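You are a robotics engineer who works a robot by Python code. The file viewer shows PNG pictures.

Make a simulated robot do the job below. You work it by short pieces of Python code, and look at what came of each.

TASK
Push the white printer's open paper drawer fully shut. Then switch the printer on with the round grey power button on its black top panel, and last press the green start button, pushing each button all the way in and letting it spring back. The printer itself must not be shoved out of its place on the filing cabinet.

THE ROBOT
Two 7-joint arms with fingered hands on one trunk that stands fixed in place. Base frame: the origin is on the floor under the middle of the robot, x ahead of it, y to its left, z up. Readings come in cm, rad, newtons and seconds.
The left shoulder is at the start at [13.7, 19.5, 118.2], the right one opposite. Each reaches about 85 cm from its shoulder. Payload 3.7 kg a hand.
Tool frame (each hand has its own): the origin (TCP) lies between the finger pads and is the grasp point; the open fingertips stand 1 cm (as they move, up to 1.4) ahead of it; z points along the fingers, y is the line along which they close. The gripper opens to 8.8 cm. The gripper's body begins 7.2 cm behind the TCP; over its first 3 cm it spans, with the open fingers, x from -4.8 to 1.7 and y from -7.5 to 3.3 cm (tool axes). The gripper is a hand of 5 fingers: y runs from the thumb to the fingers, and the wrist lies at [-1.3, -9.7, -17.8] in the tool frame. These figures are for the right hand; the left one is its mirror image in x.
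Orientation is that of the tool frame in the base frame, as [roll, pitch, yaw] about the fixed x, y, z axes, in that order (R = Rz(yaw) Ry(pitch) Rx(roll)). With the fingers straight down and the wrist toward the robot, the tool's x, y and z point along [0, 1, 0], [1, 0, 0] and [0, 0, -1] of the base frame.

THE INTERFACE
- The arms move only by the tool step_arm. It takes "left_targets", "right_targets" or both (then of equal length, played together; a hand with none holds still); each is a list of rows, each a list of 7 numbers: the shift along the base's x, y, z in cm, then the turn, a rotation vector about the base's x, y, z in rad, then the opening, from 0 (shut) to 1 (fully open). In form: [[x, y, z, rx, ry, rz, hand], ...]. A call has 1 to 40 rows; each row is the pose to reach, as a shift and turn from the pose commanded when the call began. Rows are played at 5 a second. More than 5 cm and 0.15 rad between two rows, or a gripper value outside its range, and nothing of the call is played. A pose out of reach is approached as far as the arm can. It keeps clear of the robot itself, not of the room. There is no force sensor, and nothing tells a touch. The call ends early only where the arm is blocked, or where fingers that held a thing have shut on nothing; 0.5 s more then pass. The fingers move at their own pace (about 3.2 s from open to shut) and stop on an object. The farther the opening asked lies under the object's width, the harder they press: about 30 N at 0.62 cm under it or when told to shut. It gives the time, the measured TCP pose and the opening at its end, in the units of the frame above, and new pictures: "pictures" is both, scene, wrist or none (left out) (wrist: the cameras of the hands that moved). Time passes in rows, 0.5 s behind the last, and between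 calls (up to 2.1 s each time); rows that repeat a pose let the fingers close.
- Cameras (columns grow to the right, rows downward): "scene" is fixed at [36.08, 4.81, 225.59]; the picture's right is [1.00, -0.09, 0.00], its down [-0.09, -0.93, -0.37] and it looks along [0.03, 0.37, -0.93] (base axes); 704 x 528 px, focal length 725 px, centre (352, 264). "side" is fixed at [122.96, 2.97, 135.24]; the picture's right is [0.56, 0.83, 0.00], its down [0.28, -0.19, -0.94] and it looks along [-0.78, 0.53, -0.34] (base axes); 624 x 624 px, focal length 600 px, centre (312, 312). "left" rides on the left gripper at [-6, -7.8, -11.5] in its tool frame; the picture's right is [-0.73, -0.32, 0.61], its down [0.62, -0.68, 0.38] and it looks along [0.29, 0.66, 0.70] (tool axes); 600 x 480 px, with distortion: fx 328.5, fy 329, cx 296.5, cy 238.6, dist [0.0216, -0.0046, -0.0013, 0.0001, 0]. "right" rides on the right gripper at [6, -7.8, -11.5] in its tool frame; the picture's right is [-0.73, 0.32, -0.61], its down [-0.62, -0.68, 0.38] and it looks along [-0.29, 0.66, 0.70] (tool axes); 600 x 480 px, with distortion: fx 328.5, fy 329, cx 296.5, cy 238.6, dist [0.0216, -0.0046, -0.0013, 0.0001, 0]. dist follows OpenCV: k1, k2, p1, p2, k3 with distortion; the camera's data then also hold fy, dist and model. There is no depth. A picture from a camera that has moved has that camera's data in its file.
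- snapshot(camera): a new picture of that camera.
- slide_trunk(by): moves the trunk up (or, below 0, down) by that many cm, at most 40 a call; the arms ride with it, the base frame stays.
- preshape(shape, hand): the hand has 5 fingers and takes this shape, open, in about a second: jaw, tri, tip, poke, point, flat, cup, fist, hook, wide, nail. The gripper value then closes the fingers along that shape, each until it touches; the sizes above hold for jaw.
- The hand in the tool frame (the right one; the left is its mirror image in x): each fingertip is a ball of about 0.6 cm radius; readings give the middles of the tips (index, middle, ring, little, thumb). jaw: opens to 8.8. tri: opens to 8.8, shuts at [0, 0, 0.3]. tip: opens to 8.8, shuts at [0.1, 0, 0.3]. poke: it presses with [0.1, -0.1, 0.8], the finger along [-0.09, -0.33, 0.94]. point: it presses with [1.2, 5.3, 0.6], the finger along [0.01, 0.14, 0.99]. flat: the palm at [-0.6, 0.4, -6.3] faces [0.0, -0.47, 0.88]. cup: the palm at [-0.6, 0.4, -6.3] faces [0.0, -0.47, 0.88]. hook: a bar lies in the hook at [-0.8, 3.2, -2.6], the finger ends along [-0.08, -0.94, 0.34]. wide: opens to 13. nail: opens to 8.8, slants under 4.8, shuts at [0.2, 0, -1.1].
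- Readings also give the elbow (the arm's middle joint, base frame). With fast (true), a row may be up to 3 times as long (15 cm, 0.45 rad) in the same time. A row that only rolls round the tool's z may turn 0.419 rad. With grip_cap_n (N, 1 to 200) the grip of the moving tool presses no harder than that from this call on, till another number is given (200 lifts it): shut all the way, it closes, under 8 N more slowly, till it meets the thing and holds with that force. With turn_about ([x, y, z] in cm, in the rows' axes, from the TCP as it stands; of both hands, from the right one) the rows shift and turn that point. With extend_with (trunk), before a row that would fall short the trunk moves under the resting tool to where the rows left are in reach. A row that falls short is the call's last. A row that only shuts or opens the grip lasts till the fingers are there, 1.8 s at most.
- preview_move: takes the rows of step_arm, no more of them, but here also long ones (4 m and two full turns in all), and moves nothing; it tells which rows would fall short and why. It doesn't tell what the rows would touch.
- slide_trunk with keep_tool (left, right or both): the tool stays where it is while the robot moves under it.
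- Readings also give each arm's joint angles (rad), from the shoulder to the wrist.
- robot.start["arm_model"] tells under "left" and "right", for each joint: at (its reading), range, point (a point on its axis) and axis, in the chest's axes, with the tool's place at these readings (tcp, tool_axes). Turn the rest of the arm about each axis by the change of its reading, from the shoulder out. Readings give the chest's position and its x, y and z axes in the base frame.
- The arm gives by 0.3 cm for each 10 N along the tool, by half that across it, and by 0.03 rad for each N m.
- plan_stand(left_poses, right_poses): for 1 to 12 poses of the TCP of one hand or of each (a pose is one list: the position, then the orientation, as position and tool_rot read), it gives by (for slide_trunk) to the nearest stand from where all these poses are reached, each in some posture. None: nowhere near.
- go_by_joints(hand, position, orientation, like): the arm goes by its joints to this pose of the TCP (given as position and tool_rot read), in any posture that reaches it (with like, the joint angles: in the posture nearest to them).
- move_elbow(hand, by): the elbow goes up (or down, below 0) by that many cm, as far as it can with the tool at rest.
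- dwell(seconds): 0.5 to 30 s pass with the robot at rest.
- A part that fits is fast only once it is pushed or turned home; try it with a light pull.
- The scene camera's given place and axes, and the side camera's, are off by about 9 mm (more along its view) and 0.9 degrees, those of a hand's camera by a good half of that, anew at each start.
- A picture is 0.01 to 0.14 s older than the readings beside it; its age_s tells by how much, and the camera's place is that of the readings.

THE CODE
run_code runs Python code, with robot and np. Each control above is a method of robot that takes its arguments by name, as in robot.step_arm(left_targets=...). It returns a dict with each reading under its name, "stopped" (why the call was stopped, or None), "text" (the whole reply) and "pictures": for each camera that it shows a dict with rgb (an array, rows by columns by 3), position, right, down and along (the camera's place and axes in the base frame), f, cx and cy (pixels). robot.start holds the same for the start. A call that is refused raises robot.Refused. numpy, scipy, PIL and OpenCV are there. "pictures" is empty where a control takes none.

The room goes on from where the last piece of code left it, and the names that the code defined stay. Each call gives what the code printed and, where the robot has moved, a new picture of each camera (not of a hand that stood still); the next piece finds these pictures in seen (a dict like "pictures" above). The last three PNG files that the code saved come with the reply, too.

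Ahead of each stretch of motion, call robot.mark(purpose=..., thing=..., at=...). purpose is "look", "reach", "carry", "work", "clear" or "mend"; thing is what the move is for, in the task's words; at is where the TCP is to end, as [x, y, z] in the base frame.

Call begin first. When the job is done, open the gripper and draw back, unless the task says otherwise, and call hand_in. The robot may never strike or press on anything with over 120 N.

Request:
begin()

```text
The code runs in /workdir/runs/start0.
time: 0.0
left_position: [31.45, 41.12, 110.28]
left_tool_rot: [3.14, 0.0, 1.571]
left_opening: 8.77
left_shape: jaw
left_fingertips: [[-0.47, 4.85, 0.15], [0.87, 4.98, 0.33], [2.24, 5.05, 0.07], [3.54, 4.81, -1.53], [-0.07, -4.97, 0.1]]
left_joint angles: [-0.18, 0.915, 1.461, 2.494, 1.607, -1.937, 0.288]
left_elbow: [5.9, 47.67, 101.96]
right_position: [59.81, 1.97, 119.23]
right_tool_rot: [3.141, -0.002, 1.57]
right_opening: 8.74
right_shape: jaw
right_fingertips: [[0.46, 4.9, 0.23], [-0.91, 5.01, 0.29], [-2.23, 5.11, -0.03], [-3.61, 4.81, -1.62], [0.05, -4.94, 0.06]]
right_joint angles: [2.0, 0.304, -1.152, 1.751, -2.028, 1.876, -1.871]
right_elbow: [45.7, -26.81, 123.92]
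trunk travel left (down, up): [-20.3, 21.3]
chest position: [11.78, 0.07, 118.85]
chest axes: [[0.9565, -0.0004, -0.2917], [0.0004, 1.0, 0.0], [0.2917, -0.0001, 0.9565]]
at 0 s; pictures: scene, right, left, side
```

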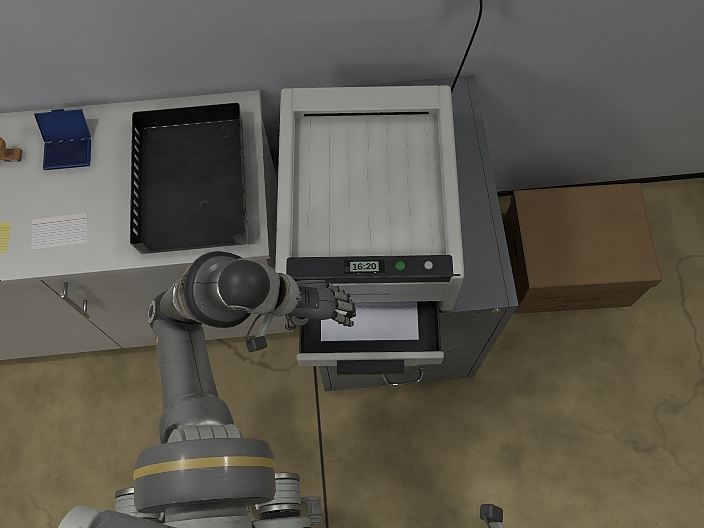

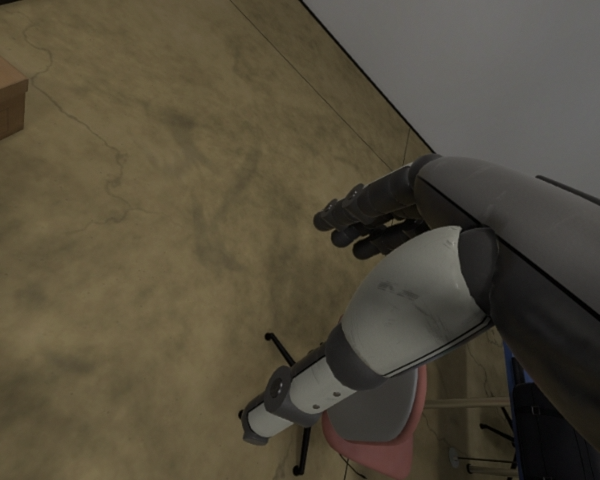

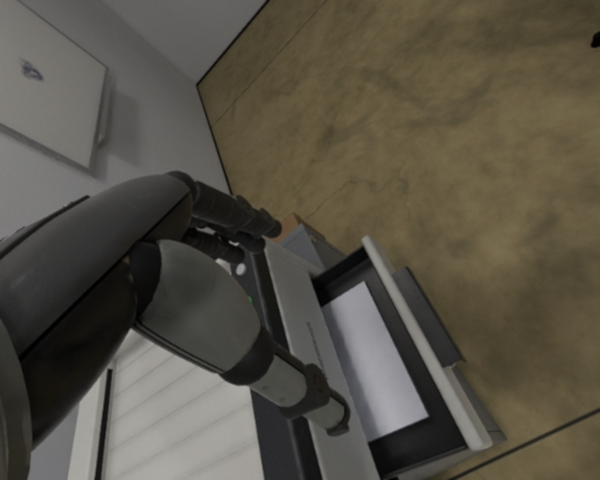

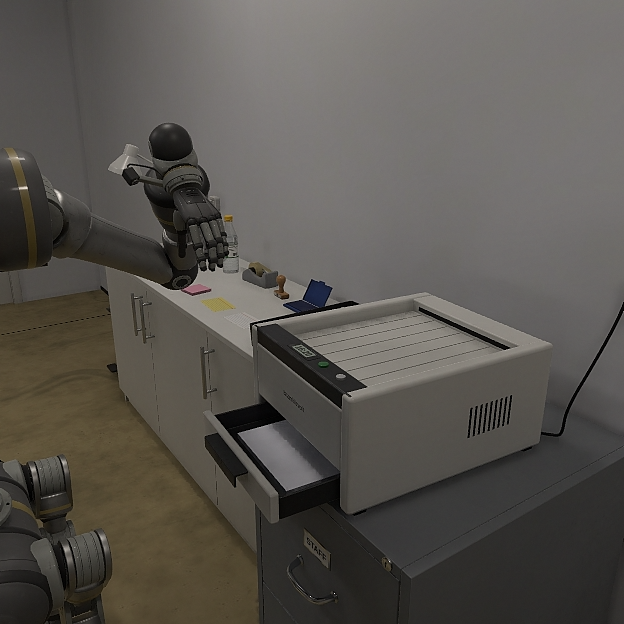

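```python
from PIL import Image
import json
S=robot.start
print(S.keys())
P=S['pictures']
for k,v in P.items():
    print(k,{a:(b if a!='rgb' else b.shape) for a,b in v.items()})
def crop(pic,box,sc,name):
    im=Image.fromarray(np.asarray(pic['rgb']).astype(np.uint8)).crop(box)
    im=im.resize((im.width*sc,im.height*sc),Image.BICUBIC); im.save(name)
crop(P['scene'],(270,230,490,400),5,'a.png')
crop(P['side'],(190,300,390,540),5,'b.png')
crop(P['left'],(220,210,520,480),4,'c.png')
print(S['arm_model'])
```

```text
dict_keys(['stopped', 'text', 'time', 'left_position', 'left_tool_rot', 'left_opening', 'left_shape', 'left_fingertips', 'left_joint angles', 'left_elbow', 'right_position', 'right_tool_rot', 'right_opening', 'right_shape', 'right_fingertips', 'right_joint angles', 'right_elbow', 'trunk travel left (down, up)', 'chest position', 'chest axes', 'pictures', 'arm_model'])
scene {'position': array([ 36.08,   4.81, 225.59]), 'right': array([ 0.9958, -0.0914,  0.    ]), 'down': array([-0.085 , -0.9264, -0.3669]), 'along': array([ 0.0335,  0.3653, -0.9303]), 'f': 725.3, 'cx': 352.0, 'cy': 264.0, 'age_s': 0.043, 'rgb': (528, 704, 3)}
right {'position': array([ 51.93,   7.9 , 130.59]), 'right': array([ 0.3223, -0.7259,  0.6075]), 'down': array([-0.6816, -0.6233, -0.3832]), 'along': array([ 0.6569, -0.2905, -0.6958]), 'f': 328.5, 'cx': 296.5, 'cy': 238.6, 'fy': 329.0, 'dist': array([ 0.0216, -0.0046, -0.0013,  0.0001,  0.    ]), 'model': 'radial', 'age_s': 0.035, 'rgb': (480, 600, 3)}
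left {'position': array([ 23.66,  35.19, 121.8 ]), 'right': array([-0.3236, -0.7256, -0.6073]), 'down': array([-0.6805,  0.6245, -0.3834]), 'along': array([ 0.6575,  0.2892, -0.6958]), 'f': 328.5, 'cx': 296.5, 'cy': 238.6, 'fy': 329.0, 'dist': array([ 0.0216, -0.0046, -0.0013,  0.0001,  0.    ]), 'model': 'radial', 'age_s': 0.012, 'rgb': (480, 600, 3)}
side {'position': array([122.96,   2.97, 135.24]), 'right': array([0.563 , 0.8264, 0.    ]), 'down': array([ 0.2784, -0.1897, -0.9415]), 'along': array([-0.7781,  0.5301, -0.3369]), 'f': 600.4, 'cx': 312.0, 'cy': 312.0, 'age_s': 0.051, 'rgb': (624, 624, 3)}
{'left': {'at': [-0.17942, 0.91403, 1.46014, 2.49355, 1.60692, -1.93679, 0.2878], 'range': [[-1.15192, 2.96706], [-0.40143, 2.56563], [-2.56563, 2.56563], [0.03491, 2.51327], [-2.86234, 2.86234], [-2.00713, 2.00713], [-3.00197, 3.00197]], 'point': [[2.0, 12.5, 0.0], [2.0, 19.5, 0.0], [0.91, 27.41, -6.0], [-0.88, 47.68, -17.73], [1.85, 47.96, -7.82], [6.81, 42.42, 11.7], [11.26, 42.42, 8.46]], 'axis': [[0.0, -1.0, 0.0], [0.984, 0.0, -0.1784], [0.1089, -0.792, 0.6007], [0.9623, -0.0674, -0.2634], [-0.2372, 0.2652, -0.9346], [-0.1675, -0.9588, -0.2295], [-0.8086, 0.0004, 0.5884]], 'slides': [False, False, False, False, False, False, False], 'tcp': [21.26, 41.15, -2.48], 'tool_axes': [[0.0005, 1.0, 0.0], [0.9565, -0.0005, 0.2917], [0.2917, -0.0001, -0.9565]]}, 'right': {'at': [1.99962, 0.30334, -1.15139, 1.75074, -2.02807, 1.87693, -1.87029], 'range': [[-1.15192, 2.96706], [-0.40143, 2.56563], [-2.56563, 2.56563], [0.03491, 2.51327], [-2.86234, 2.86234], [-2.00713, 2.00713], [-3.00197, 3.00197]], 'point': [[2.0, -12.5, 0.0], [2.0, -19.5, 0.0], [10.66, -22.48, 3.96], [31.12, -26.83, 14.66], [32.96, -18.28, 20.07], [31.33, 0.75, 28.53], [35.78, 0.75, 25.29]], 'axis': [[0.0, -1.0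, 0.0], [0.4159, 0.0, -0.9094], [0.8679, -0.2987, 0.3969], [-0.4904, -0.3886, 0.78], [-0.0778, 0.911, 0.405], [-0.5623, 0.2953, -0.7724], [0.8084, -0.0001, -0.5886]], 'slides': [False, False, False, False, False, False, False], 'tcp': [45.78, 2.0, 14.34], 'tool_axes': [[0.0003, 1.0, 0.0001], [0.9566, -0.0003, 0.2914], [0.2914, 0.0, -0.9566]]}}
at 0 s; pictures: a.png, b.png, c.png
```

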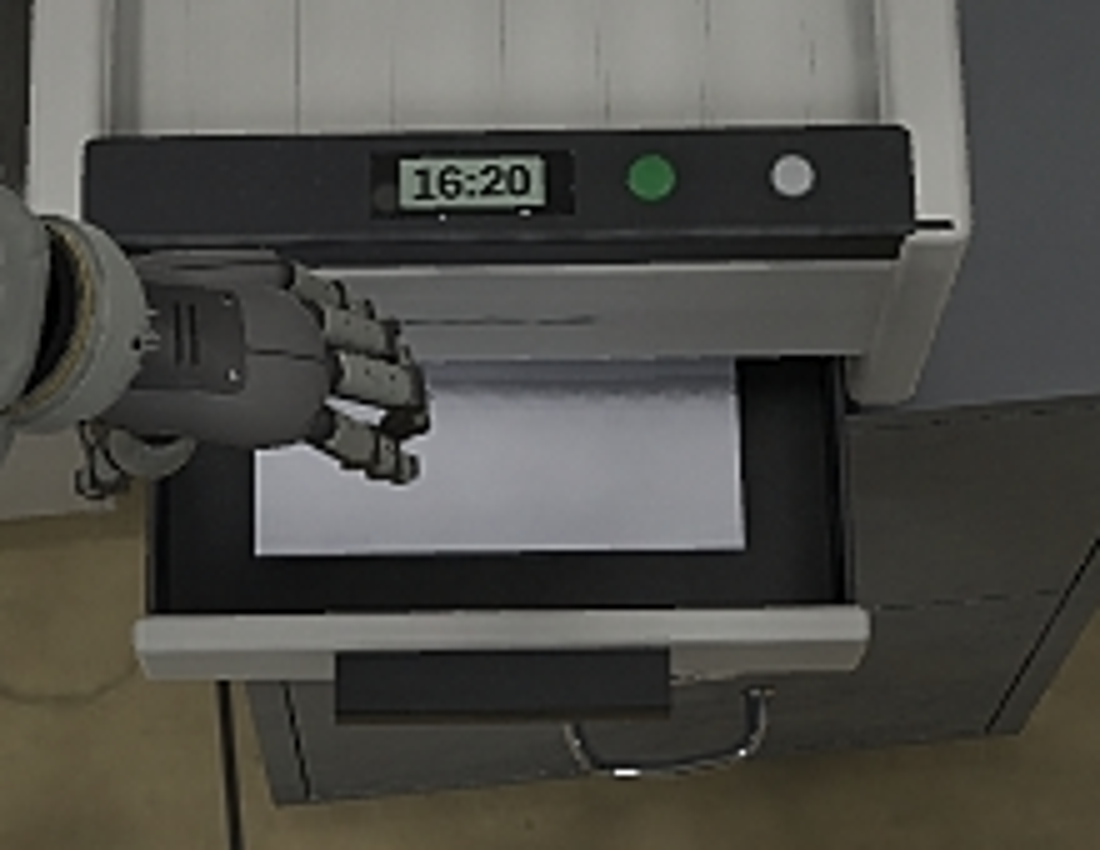

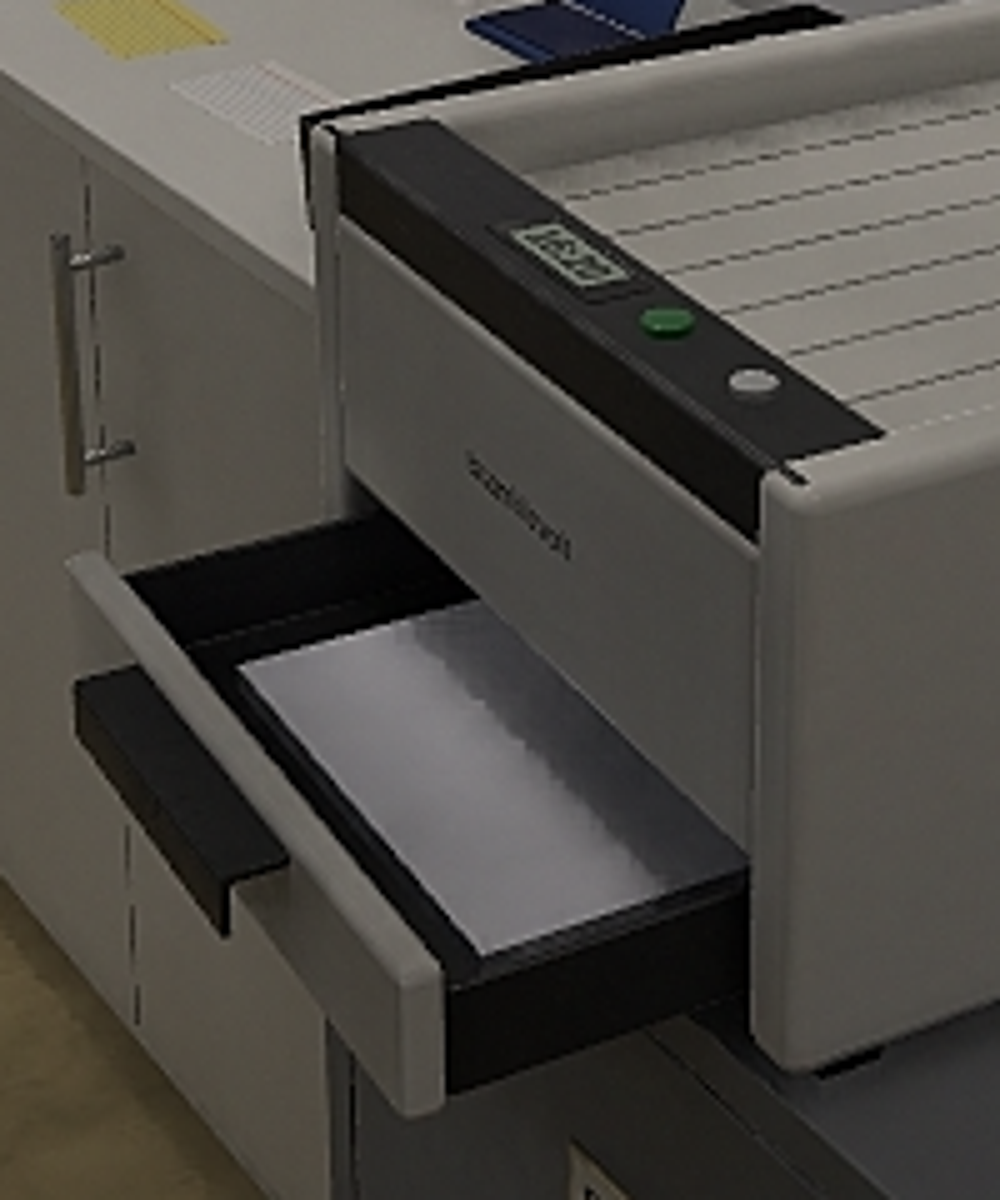

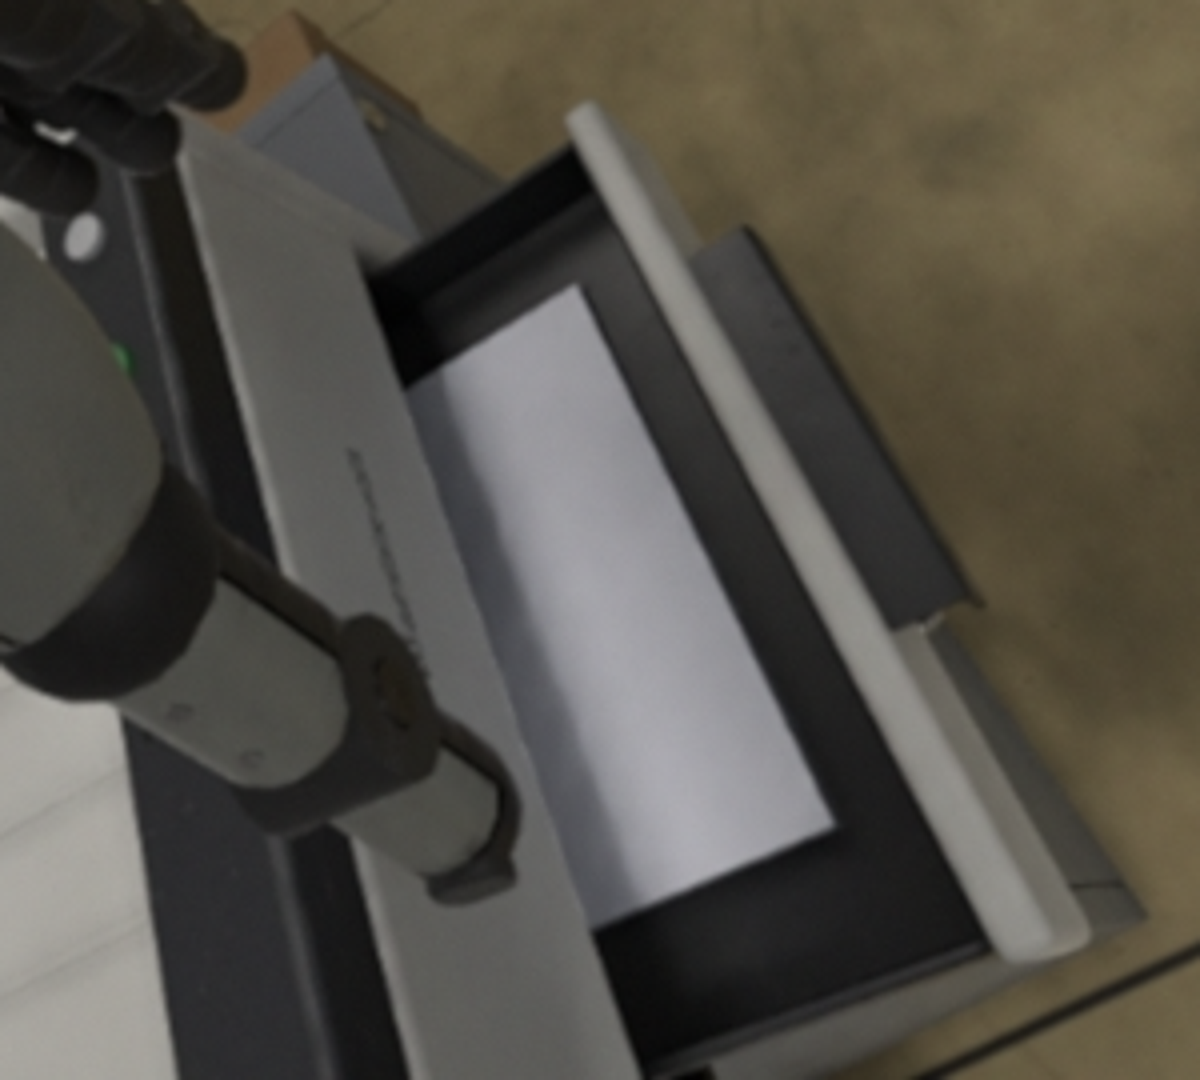

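```python
import cv2
from scipy.spatial.transform import Rotation as Rot
np.set_printoptions(precision=2,suppress=True)
def ray(c,u,v):
    if 'dist' in c:
        K=np.array([[c['f'],0,c['cx']],[0,c['fy'],c['cy']],[0,0,1]])
        x,y=cv2.undistortPoints(np.array([[[u,v]]],float),K,np.array(c['dist']))[0,0]
    else: x,y=(u-c['cx'])/c['f'],(v-c['cy'])/c['f']
    d=x*np.array(c['right'])+y*np.array(c['down'])+np.array(c['along'])
    return np.array(c['position'],float),d/np.linalg.norm(d)
def proj(c,p):
    q=np.array(p,float)-c['position']; q=np.array([q@c['right'],q@c['down'],q@c['along']])
    if 'dist' in c:
        K=np.array([[c['f'],0,c['cx']],[0,c['fy'],c['cy']],[0,0,1]])
        return cv2.projectPoints(q[None],np.zeros(3),np.zeros(3),K,np.array(c['dist']))[0][0,0]
    return np.array([c['cx']+c['f']*q[0]/q[2],c['cy']+c['f']*q[1]/q[2]])
def tri(obs):
    A=np.zeros((3,3));b=np.zeros(3)
    for c,uv in obs:
        o,d=ray(c,*uv);M=np.eye(3)-np.outer(d,d);A+=M;b+=M@o
    p=np.linalg.solve(A,b)
    return p,[proj(c,p)-np.array(uv) for c,uv in obs]
sc=lambda x,y:(270+x/5,230+y/5); sd=lambda x,y:(190+x/5,300+y/5); lf=lambda x,y:(220+x/4,210+y/4)
pts={'grey':(sc(793,176),sd(755,380),lf(83,236)),
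'green':(sc(652,177),sd(667,320),None),
'paperR':(sc(745,548),sd(482,955),lf(577,285)),
'paperL':(sc(256,555),sd(240,667),lf(836,824)),
'hR':(sc(669,708),sd(228,883),lf(745,228)),
'hL':(sc(336,714),sd(76,684),lf(972,598)),
'hRb':(sc(669,648),sd(290,862),lf(692,260)),
'hLb':(sc(336,653),None,lf(895,630)),
'frontR':(sc(866,620),sd(425,968),lf(580,112)),
'frontL':(sc(138,630),sd(78,560),lf(1025,955)),
'panelRb':(sc(908,126),sd(885,435),None),
'panelLb':(sc(87,140),sd(436,121),None),
}
for k,v in pts.items():
    obs=[(P[n],uv) for n,uv in zip(('scene','side','left'),v) if uv]
    p,r=tri(obs);print(k,p,r)
    if len(obs)==3: print('   ',tri(obs[:2])[0],tri(obs[1:])[0])
def Rof(r): return Rot.from_euler('xyz',r).as_matrix()
R=Rof(S['left_tool_rot'])
for t in S['left_fingertips']:
    p=np.array(S['left_position'])+R@t
    print(p,proj(P['scene'],p),proj(P['side'],p),proj(P['left'],p))
from PIL import ImageDraw
def over(pic,box,s,name,ps):
    im=Image.fromarray(np.asarray(pic['rgb']).astype(np.uint8)).crop(box)
    im=im.resize((im.width*s,im.height*s),Image.BICUBIC).point(lambda v:255*(v/255)**0.7);d=ImageDraw.Draw(im)
    for p in ps:
        u,v=(proj(pic,p)-box[:2])*s; d.ellipse((u-3,v-3,u+3,v+3),outline='red')
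    im.save(name)
tips=[np.array(S['left_position'])+R@t for t in S['left_fingertips']]
over(P['scene'],(270,270,370,340),10,'a.png',tips)
over(P['side'],(160,200,250,290),10,'b.png',tips)
over(P['left'],(180,180,380,460),4,'c.png',tips)
```

```text
grey [54.45 55.84 93.16] [array([-7.23, -2.45]), array([3.16, 2.08]), array([ 1.95, -9.56])]
    [55.53 54.56 94.38] [53.16 56.38 93.07]
green [50.08 55.07 94.24] [array([-0.31,  0.89]), array([ 0.97, -0.42])]
paperR [52.66 46.36 74.  ] [array([-8.18, -2.89]), array([2.89, 3.27]), array([ 0.53, -9.66])]
    [54.08 44.97 76.08] [51.26 47.03 73.72]
paperL [31.79 48.07 74.19] [array([-7.34, -3.59]), array([0.85, 1.07]), array([  0.3 , -14.55])]
    [33.37 46.92 75.53] [30.44 48.9  73.63]
hR [48.5  39.12 77.11] [array([-7.5 , -3.75]), array([1.6 , 3.91]), array([  0.42, -10.19])]
    [49.84 37.99 78.98] [47.19 39.8  76.96]
hL [34.58 40.15 77.33] [array([-7.92, -3.99]), array([0.96, 2.35]), array([ -0.35, -14.62])]
    [36.21 39.04 78.91] [33.22 40.88 76.98]
hRb [48.7  41.43 77.21] [array([-7.75, -2.73]), array([2.41, 3.42]), array([ -0.05, -10.03])]
    [50.08 40.28 79.08] [47.36 42.02 77.02]
hLb [36.51 45.7  63.29] [array([ 0.36, -2.05]), array([ 3.14, -0.65])]
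frontR [56.86 41.72 77.8 ] [array([-8.38, -2.66]), array([2.88, 4.65]), array([-0.47, -9.38])]
    [58.19 40.46 79.98] [55.37 42.34 77.59]
frontL [26.73 44.14 77.92] [array([-7.39, -3.19]), array([2.1 , 0.25]), array([  1.25, -18.2 ])]
    [28.29 43.04 79.03] [25.33 44.88 77.31]
panelRb [60.23 56.17 94.07] [array([-0.67,  1.76]), array([ 2.15, -0.96])]
panelLb [28.32 59.17 93.38] [array([ 0.02, -0.08]), array([-0.12,  0.06])]
[ 36.3   40.65 110.14] [333.6 319. ] [201.46 264.15] [278.79 225.44]
[ 36.43  41.99 109.96] [333.75 311.6 ] [209.57 264.18] [263.37 240.32]
[ 36.5   43.36 110.22] [333.45 303.31] [217.42 261.46] [243.36 252.65]
[ 36.26  44.66 111.82] [331.12 292.98] [223.53 250.42] [207.04 260.02]
[ 26.48  41.05 110.17] [274.39 321.83] [179.71 251.31] [350.33 414.52]
at 0 s; pictures: a.png, b.png, c.png
```

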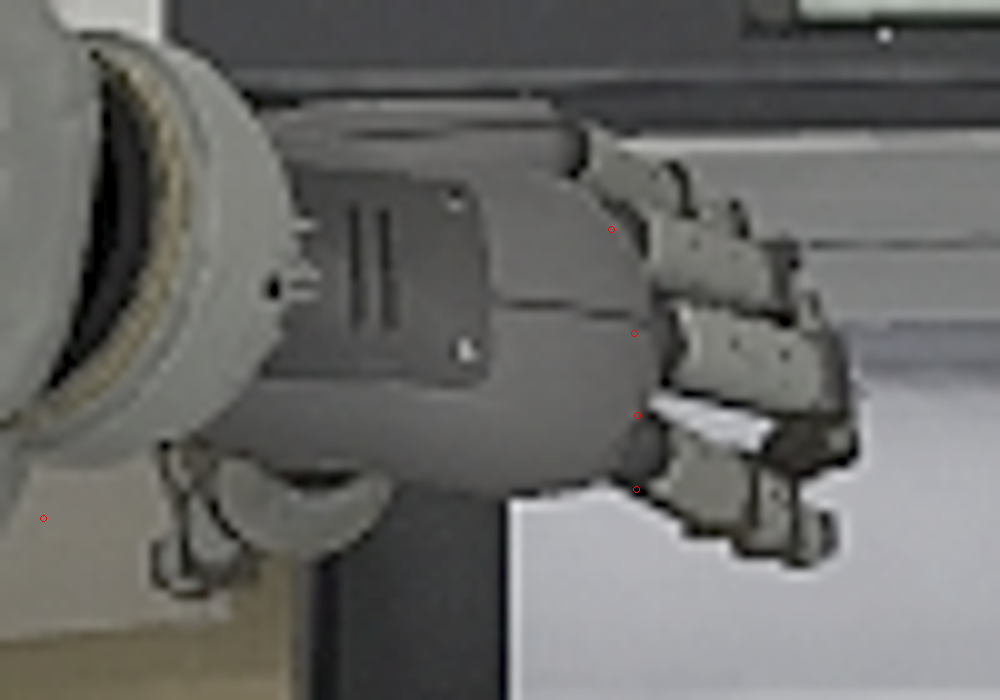

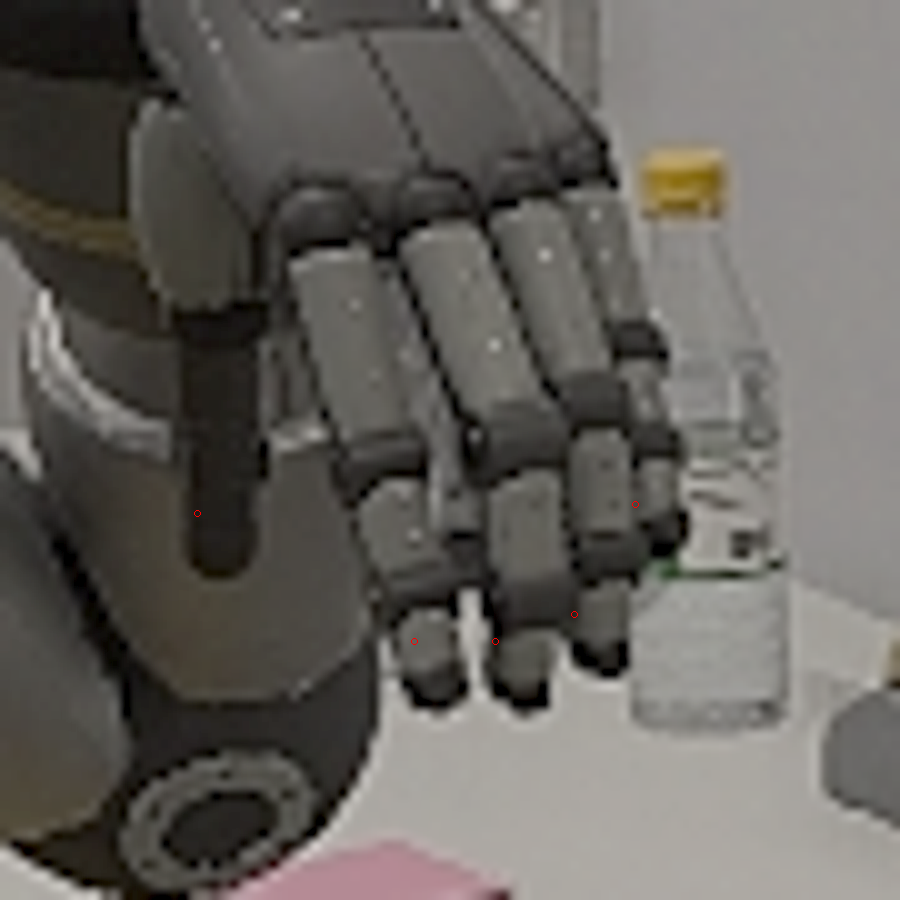

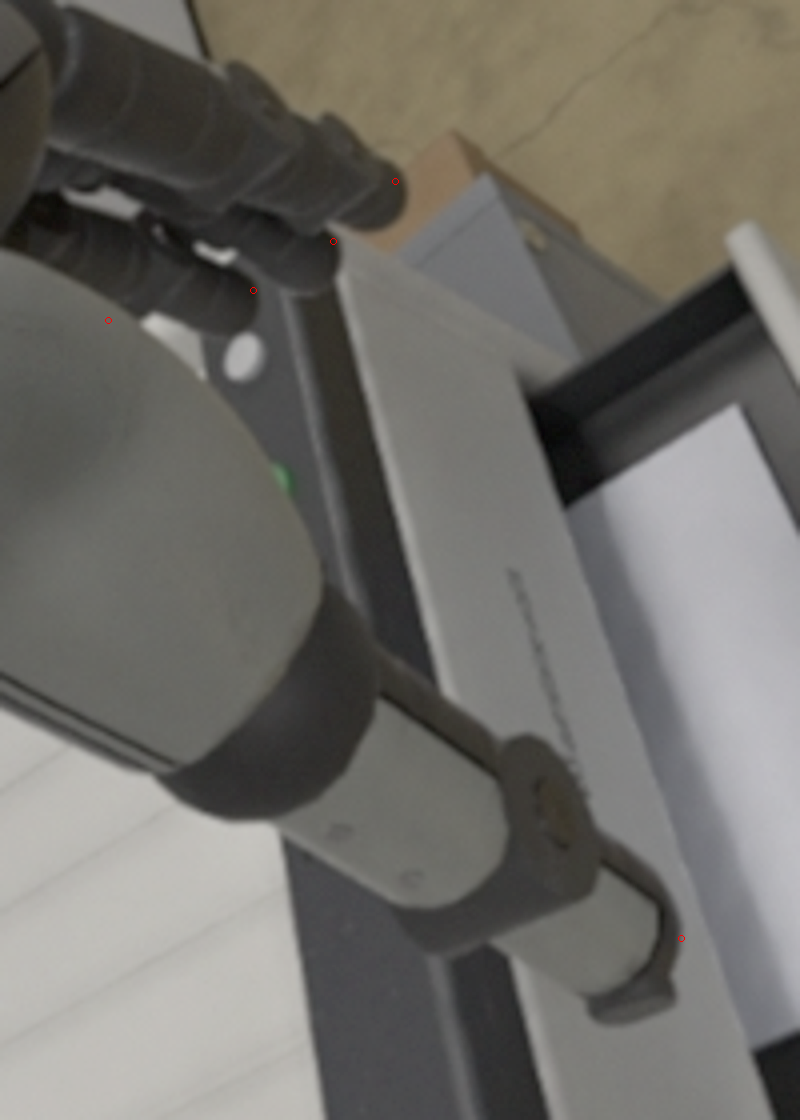

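```python
from scipy.optimize import least_squares
def adj(c,x):
    # x: 3 shift (camera axes, cm), 3 rot (camera axes)
    B=np.array([c['right'],c['down'],c['along']]).T
    B2=B@Rot.from_rotvec(x[3:]).as_matrix()
    d=dict(c);d['position']=np.array(c['position'])+B@x[:3];d['right'],d['down'],d['along']=B2.T
    return d
names=['scene','side','left']
known=[] # (camname, pic, point, uv, sigma)
for i,uv,s in [(0,(351,323.5),1),(1,(351.8,315),2),(4,(291,326.7),2.5)]: known.append(('scene',P['scene'],tips[i],uv,s))
for i,uv,s in [(0,(203.5,267.8),.7),(1,(211.8,268),.7),(2,(220,264.7),.7),(3,(226,253),1),(4,(182.2,254.8),.7)]: known.append(('side',P['side'],tips[i],uv,s))
for i,uv,s in [(0,(273,228.75),1.5),(1,(256.25,245),1.5),(2,(236.25,255.75),1.5),(4,(340,419),5)]: known.append(('left',P['left'],tips[i],uv,s))
free={k:[(n,P[n],uv,1.5 if k.startswith('front') else 0.7) for n,uv in zip(names,v) if uv] for k,v in pts.items() if k!='hLb'}
level=[('paperR','paperL'),('hR','hL'),('hR','hRb'),('frontR','frontL'),('panelRb','panelLb'),('grey','green')]
def BA():
    ks=list(free)
    x0=np.concatenate([np.zeros(18)]+[tri([(o[1],o[2]) for o in free[k]])[0] for k in ks])
    def res(x):
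        C={n:x[6*i:6*i+6] for i,n in enumerate(names)};Q={k:x[18+3*i:21+3*i] for i,k in enumerate(ks)}
        r=[]
        for n in names:
            f=0.6 if n=='left' else 1
            r+=list(C[n]/(f*np.array([.6,.6,1.,.011,.011,.011])))
        for n,pic,p,uv,s in known: r+=list((proj(adj(pic,C[n]),p)-uv)/s)
        for k in ks:
            for n,pic,uv,s in free[k]: r+=list((proj(adj(pic,C[n]),Q[k])-uv)/s)
        for a,b in level: r.append((Q[a][2]-Q[b][2])/0.1)
        return np.array(r)
    o=least_squares(res,x0,loss='soft_l1',f_scale=2.);x=o.x
    cov=np.linalg.inv(o.jac.T@o.jac);sg=np.sqrt(np.diag(cov))
    C={n:x[6*i:6*i+6] for i,n in enumerate(names)};Q={k:x[18+3*i:21+3*i] for i,k in enumerate(ks)}
    print('cost',o.cost,len(o.fun),np.abs(o.fun).max())
    for n in names: print(n,C[n][:3],np.degrees(C[n][3:]))
    for i,k in enumerate(ks): print(k,Q[k],sg[18+3*i:21+3*i])
    return C,Q
C,Q=BA()
for a,b in level: d=Q[a]-Q[b];print(a,b,np.linalg.norm(d),np.degrees(np.arctan2(d[1],d[0])))
over(P['side'],(190,280,570,624),3,'a.png',[])
over(P['scene'],(260,60,540,400),3,'b.png',[])
over(P['side'],(195,395,365,535),7,'c.png',[])
```

```text
cost 11.450657732166638 108 1.4499205699264335
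scene [-0.79 -0.1   0.98] [ 0.24 -0.91  0.53]
side [-0.19 -0.1  -0.08] [ 0.28 -0.09 -0.07]
left [ 0.34 -0.3  -0.4 ] [-0.23  0.2  -0.25]
grey [52.72 56.   93.35] [0.19 0.18 0.19]
green [47.22 56.5  93.35] [0.2  0.2  0.19]
paperR [50.83 46.62 74.13] [0.22 0.21 0.32]
paperL [30.05 48.39 74.15] [0.21 0.2  0.32]
hR [46.7  39.37 77.43] [0.2  0.18 0.28]
hL [32.86 40.41 77.47] [0.19 0.17 0.28]
hRb [46.9  41.65 77.44] [0.2  0.18 0.28]
frontR [54.96 41.98 77.96] [0.28 0.24 0.33]
frontL [25.06 44.51 77.95] [0.23 0.22 0.34]
panelRb [57.45 57.72 92.93] [0.24 0.24 0.21]
panelLb [25.38 60.5  92.92] [0.22 0.22 0.21]
paperR paperL 20.854789501350176 -4.874586352374933
hR hL 13.877533761222734 -4.301499401628628
hR hRb 2.2863044029144644 -94.99157295439845
frontR frontL 30.00308212336729 -4.845289353129556
panelRb panelLb 32.18696392247598 -4.953348643417515
grey green 5.520399348982281 -5.217084856704051
at 0 s; pictures: a.png, b.png, c.png
```

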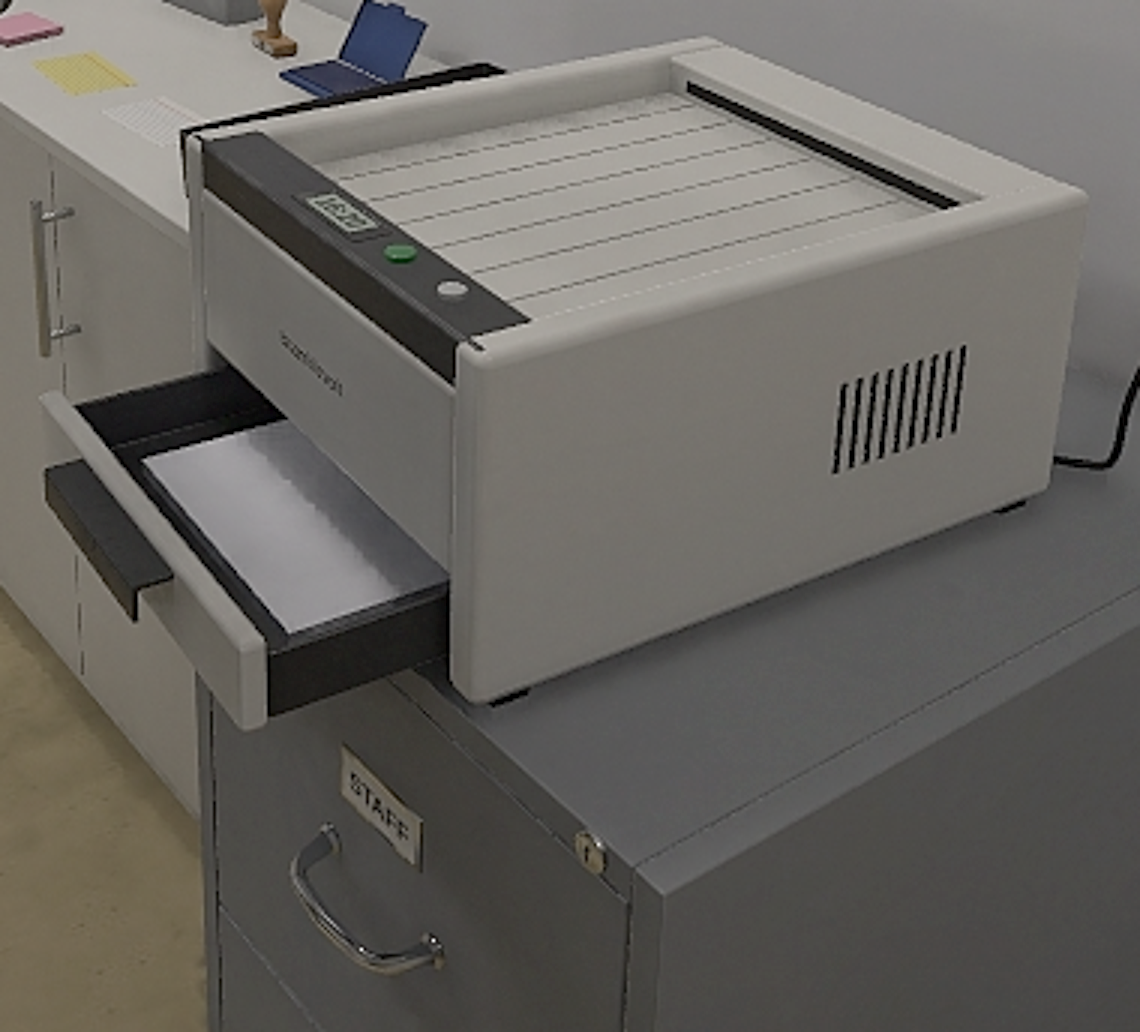

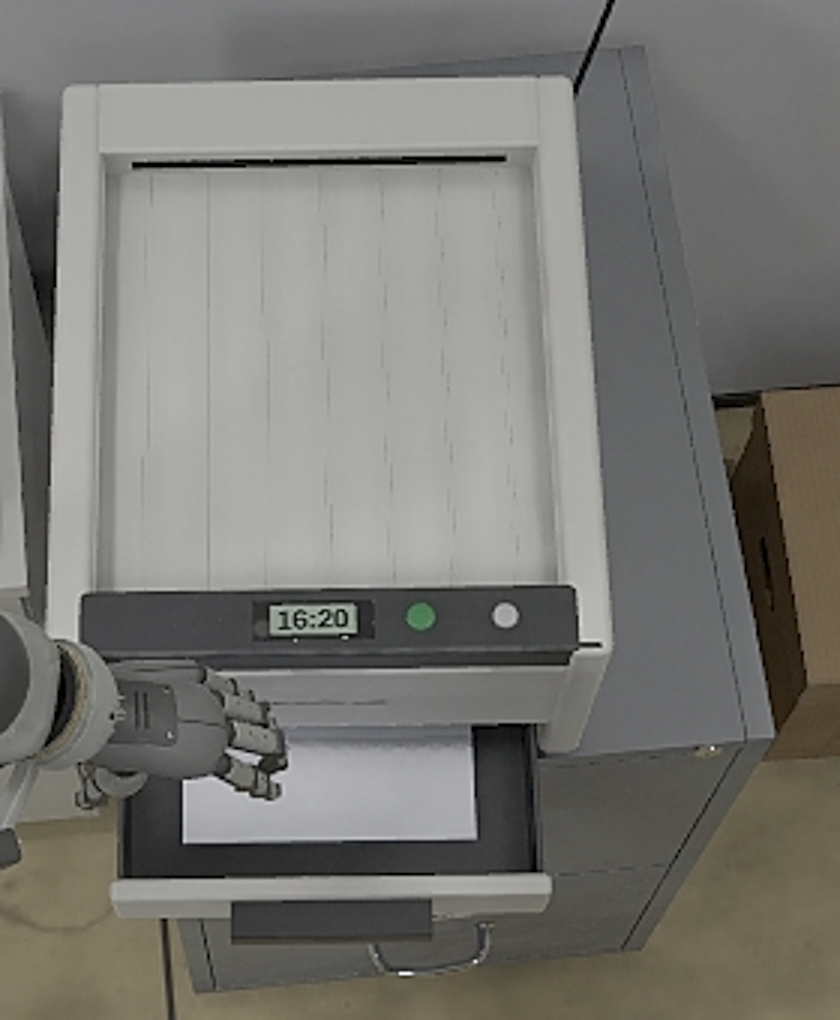

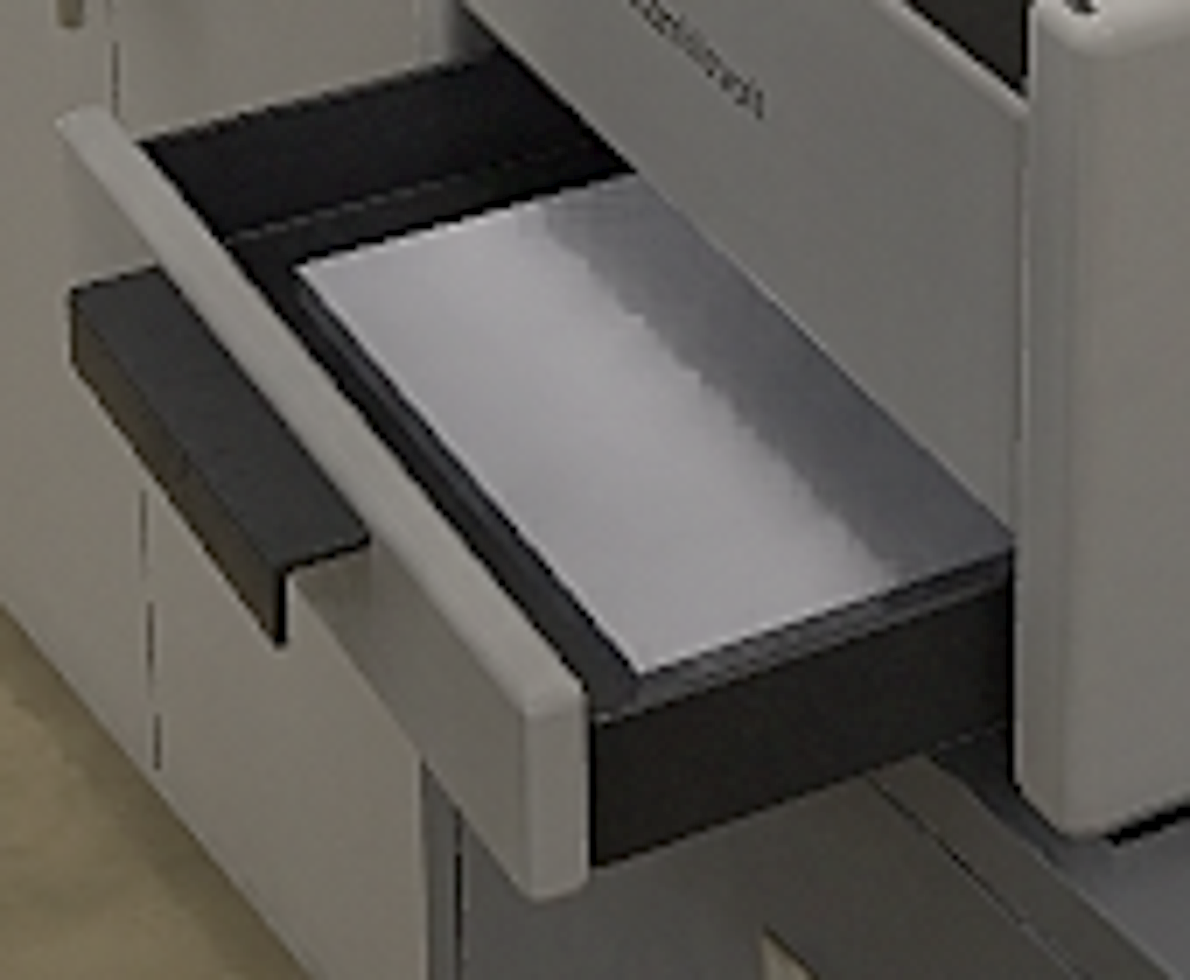

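```python
th=np.radians(-4.9);U=np.array([np.cos(th),np.sin(th),0]);N=np.array([-np.sin(th),np.cos(th),0]);Z=np.array([0,0,1.])
F=np.array([U,N,Z])
def cam(n,pic): return adj(pic,C[n])
def hit(c,uv,ax,val):
    o,d=ray(c,*uv);return o+d*(val-o@ax)/(d@ax)
for k in Q: print(k,F@Q[k])
cs,cd,cl=[cam(n,P[n]) for n in names]
s7=lambda x,y:(195+x/7,395+y/7)
print('lip bottom R',F@hit(cd,s7(278,648),U,(F@Q['hR'])[0]),'lip top',F@hit(cd,s7(277,570),U,(F@Q['hR'])[0]))
print('lip bottom L',F@hit(cd,s7(72,362),U,(F@Q['hL'])[0]),F@hit(cd,s7(70,290),U,(F@Q['hL'])[0]))
for uv in [(525,710),(586,690),(528,900),(588,880),(592,725),(592,868),(1015,590),(1015,790)]: print(uv,F@hit(cd,s7(*uv),U,51.3))
# lines along U: intersect planes from two cameras in (n,z)
def lineU(obs):
    A=[];b=[]
    for c,uv in obs:
        o,d=ray(c,*uv);o=F@o;d=F@d;m=np.array([d[2],-d[1]]);m/=np.linalg.norm(m);A.append(m);b.append(m@o[1:])
    x=np.linalg.lstsq(np.array(A),np.array(b),rcond=None)[0];return x,np.array(A)@x-b
print('face bottom edge',lineU([(cs,sc(700,358)),(cd,s7(635,172)),(cl,lf(405,388)),(cl,lf(592,930))]))
print('face top edge',lineU([(cs,sc(700,262)),(cd,sd(755,545)),(cd,sd(345,215)),(cl,lf(272,560))]))
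print('drawer front back top edge',lineU([(cs,sc(700,607)),(cd,s7(586,690)),(cl,lf(985,945)),(cl,lf(575,150))]))
print('counter corner',tri([(cs,(269,254)),(cd,(256,358))]))
print('card',tri([(cs,(87,213)),(cd,(244,312))]))
ft=np.array([0.09,-0.33,0.94]);ft/=np.linalg.norm(ft)
R0=Rof(S['left_tool_rot'])
def align(a,b):
    ax=np.cross(a,b);return Rot.from_rotvec(ax/np.linalg.norm(ax)*np.arccos(a@b)).as_matrix()
d=N*np.cos(.17)-Z*np.sin(.17)-U*0.1;d/=np.linalg.norm(d)
Rp=align(R0@ft,d)@R0
print(Rp, Rp@[1.3,-9.7,-17.8], Rp@[-6,-7.8,-11.5])
p0=np.array(S['left_position'])
rv=Rot.from_matrix(Rp@R0.T).as_rotvec()
A=F.T@[36.25,39,76.6];B=F.T@[36.25,55.3,76.6]
print(robot.preview_move(left_targets=[[*(A-p0),*rv,1],[*(B-p0),*rv,1]])['text'])
```

```text
grey [47.74 60.3  93.35]
green [42.22 60.33 93.35]
paperR [46.66 50.79 74.13]
paperL [25.81 50.78 74.15]
hR [43.17 43.22 77.43]
hL [29.29 43.07 77.47]
hRb [43.17 45.5  77.44]
frontR [51.17 46.52 77.96]
frontL [21.17 46.49 77.95]
panelRb [52.31 62.42 92.93]
panelLb [20.12 62.45 92.92]
lip bottom R [43.17 43.03 75.32] lip top [43.17 43.1  77.45]
lip bottom L [29.29 42.95 75.49] [29.29 43.03 77.63]
(525, 710) [51.3  45.63 77.9 ]
(586, 690) [51.3  47.12 77.89]
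(528, 900) [51.3  45.58 72.87]
(588, 880) [51.3  47.07 72.83]
(592, 725) [51.3  47.25 76.92]
(592, 868) [51.3  47.18 73.11]
(1015, 590) [51.3  58.31 76.68]
(1015, 790) [51.3  58.41 71.01]
face bottom edge (array([57.86, 78.59]), array([ 0.03,  0.02, -0.09,  0.05]))
face top edge (array([58.13, 89.89]), array([-0.07, -0.07, -0.02,  0.16]))
drawer front back top edge (array([47.49, 77.25]), array([-0.1 ,  0.01,  0.07,  0.02]))
counter corner (array([20.07, 61.79, 84.73]), [array([-3.44, 15.57]), array([14.15, -6.45])])
card (array([-20.05,  79.05,  79.54]), [array([-2.45, 10.07]), array([ 7.46, -3.21])])
[[ 0.29  0.92  0.28]
 [ 0.25 -0.35  0.9 ]
 [ 0.92 -0.19 -0.34]] [-13.43 -12.27   9.04] [-12.08  -9.12  -0.17]
left hand would fall short: row 1, 2 (row 1: joint 4 at its end (1 is at the shoulder); short by 34.1 cm and 1.274 rad; another posture of the arm reaches the last pose; with extend_with the robot looks for a place from which the rows are in reach)
left fingertips at the last pose, as now bent (base frame): [[45.1, 50.4, 75.1], [45.7, 50.8, 76.3], [46.0, 50.9, 77.7], [45.8, 49.8, 79.5], [36.2, 53.9, 77.5]]
at 0 s; pictures: scene, side
```

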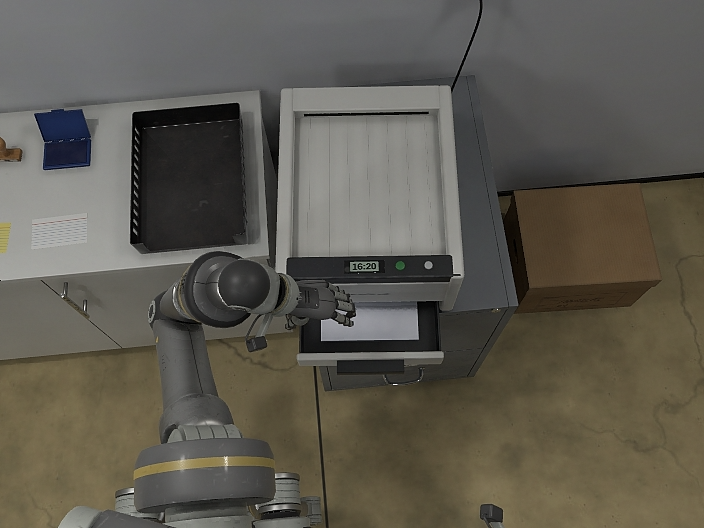

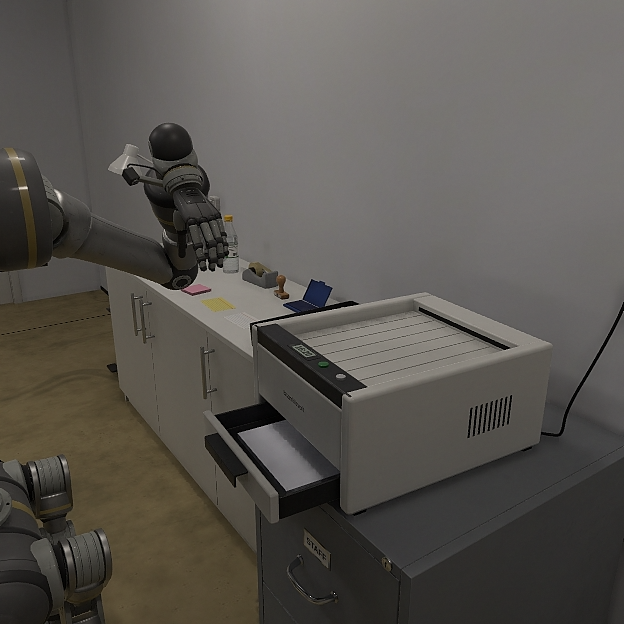

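```python
SH=np.array([13.7,19.5,118.2]);W=np.array([1.3,-9.7,-17.8])
def bez(cp,s):
    cp=[np.array(c,float) for c in cp]
    while len(cp)>1: cp=[a*(1-s)+b*s for a,b in zip(cp,cp[1:])]
    return cp[0]
def path(cp,Ra,Rb,n,rs=lambda s:s):
    rv=Rot.from_matrix(Rb@Ra.T).as_rotvec();out=[]
    for i in range(1,n+1):
        t=i/n;s=0.3*t+0.7*(3*t*t-2*t**3)
        out.append((bez(cp,s),Rot.from_rotvec(rv*rs(s)).as_matrix()@Ra))
    return out
def rows(ps,p,R,g=1): return [[*map(float,q-p),*map(float,Rot.from_matrix(M@R.T).as_rotvec()),g] for q,M in ps]
ps=path([p0,(42,41,104),(41,33,86),A],R0,Rp,16)
for q,M in ps: print(q,q+M@W,np.linalg.norm(q+M@W-SH).round(1))
r=robot.preview_move(left_targets=rows(ps,p0,R0));print(r['text'],r.keys())
ps2=ps+[(B,Rp)]
print(robot.preview_move(left_targets=rows(ps2,p0,R0))['text'])
Rb=Rot.from_euler('z',0.6).as_matrix()@Rot.from_euler('y',-0.17).as_matrix()@R0
G=Q['grey']+[0,0,4]
ps3=ps2+path([B,B-N*9+Z*2,G-N*16+Z*8,G+Z*6,G],Rp,Rb,16)+[(Q['grey'],Rb),(Q['green'],Rb)]
print(robot.preview_move(left_targets=rows(ps3,p0,R0))['text'])
```

```text
[ 32.27  41.09 109.75] [ 22.53  41.92 127.56] 25.8
[ 33.43  40.99 108.85] [ 23.66  41.09 126.66] 25.2
[ 34.79  40.76 107.53] [ 24.95  39.91 125.28] 24.4
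[ 36.18  40.37 105.74] [ 26.24  38.4  123.34] 23.3
[ 37.47  39.79 103.49] [ 27.38  36.58 120.83] 22.0
[ 38.57  39.06 100.82] [ 28.27  34.54 117.74] 20.9
[39.41 38.22 97.82] [ 28.85  32.39 114.17] 20.3
[39.99 37.36 94.61] [ 29.12  30.26 110.23] 20.4
[40.31 36.56 91.33] [ 29.08  28.28 106.1 ] 21.5
[40.41 35.9  88.14] [ 28.8   26.58 101.96] 23.3
[40.35 35.44 85.17] [28.35 25.24 98.  ] 25.6
[40.18 35.21 82.55] [27.8  24.29 94.38] 28.1
[39.97 35.2  80.35] [27.24 23.73 91.26] 30.4
[39.75 35.34 78.62] [26.72 23.48 88.72] 32.5
[39.57 35.56 77.37] [26.3  23.44 86.83] 34.0
[39.45 35.76 76.6 ] [26.02 23.49 85.64] 35.0
left hand would fall short: row 2, 3, 4, 5, 6, 7, 8, 9, 10, 11, 12, 13, 14, 15, 16 (row 2: joint 4 at its end (1 is at the shoulder); short by 0.7 cm and 0.035 rad; another posture of the arm reaches the last pose; with extend_with the robot looks for a place from which the rows are in reach)
left fingertips at the last pose, as now bent (base frame): [[43.8, 34.1, 75.1], [44.3, 34.5, 76.3], [44.6, 34.6, 77.7], [44.4, 33.6, 79.5], [34.8, 37.6, 77.5]] dict_keys(['stopped', 'text', 'left hand would fall short', 'left fingertips at the last pose, as now bent (base frame)', 'pictures'])
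left hand would fall short: row 2, 3, 4, 5, 6, 7, 8, 9, 10, 11, 12, 13, 14, 15, 16, 17 (row 2: joint 4 at its end (1 is at the shoulder); short by 0.7 cm and 0.035 rad; another posture of the arm reaches the last pose; with extend_with the robot looks for a place from which the rows are in reach)
left fingertips at the last pose, as now bent (base frame): [[45.1, 50.4, 75.1], [45.7, 50.8, 76.3], [46.0, 50.9, 77.7], [45.8, 49.8, 79.5], [36.2, 53.9, 77.5]]
left hand would fall short: row 2, 3, 4, 5, 6, 7, 8, 9, 10, 11, 12, 13, 14, 15, 16, 17, 18, 19, 20, 21, 22, 23, 24 (row 2: joint 4 at its end (1 is at the shoulder); short by 0.7 cm and 0.035 rad; another posture of the arm reaches the last pose; with extend_with the robot looks for a place from which the rows are in reach)
left fingertips at the last pose, as now bent (base frame): [[51.4, 58.9, 93.9], [50.7, 60.1, 93.9], [49.9, 61.2, 94.1], [48.8, 62.0, 95.7], [43.1, 53.8, 92.4]]
at 0 s; pictures: scene, side
```

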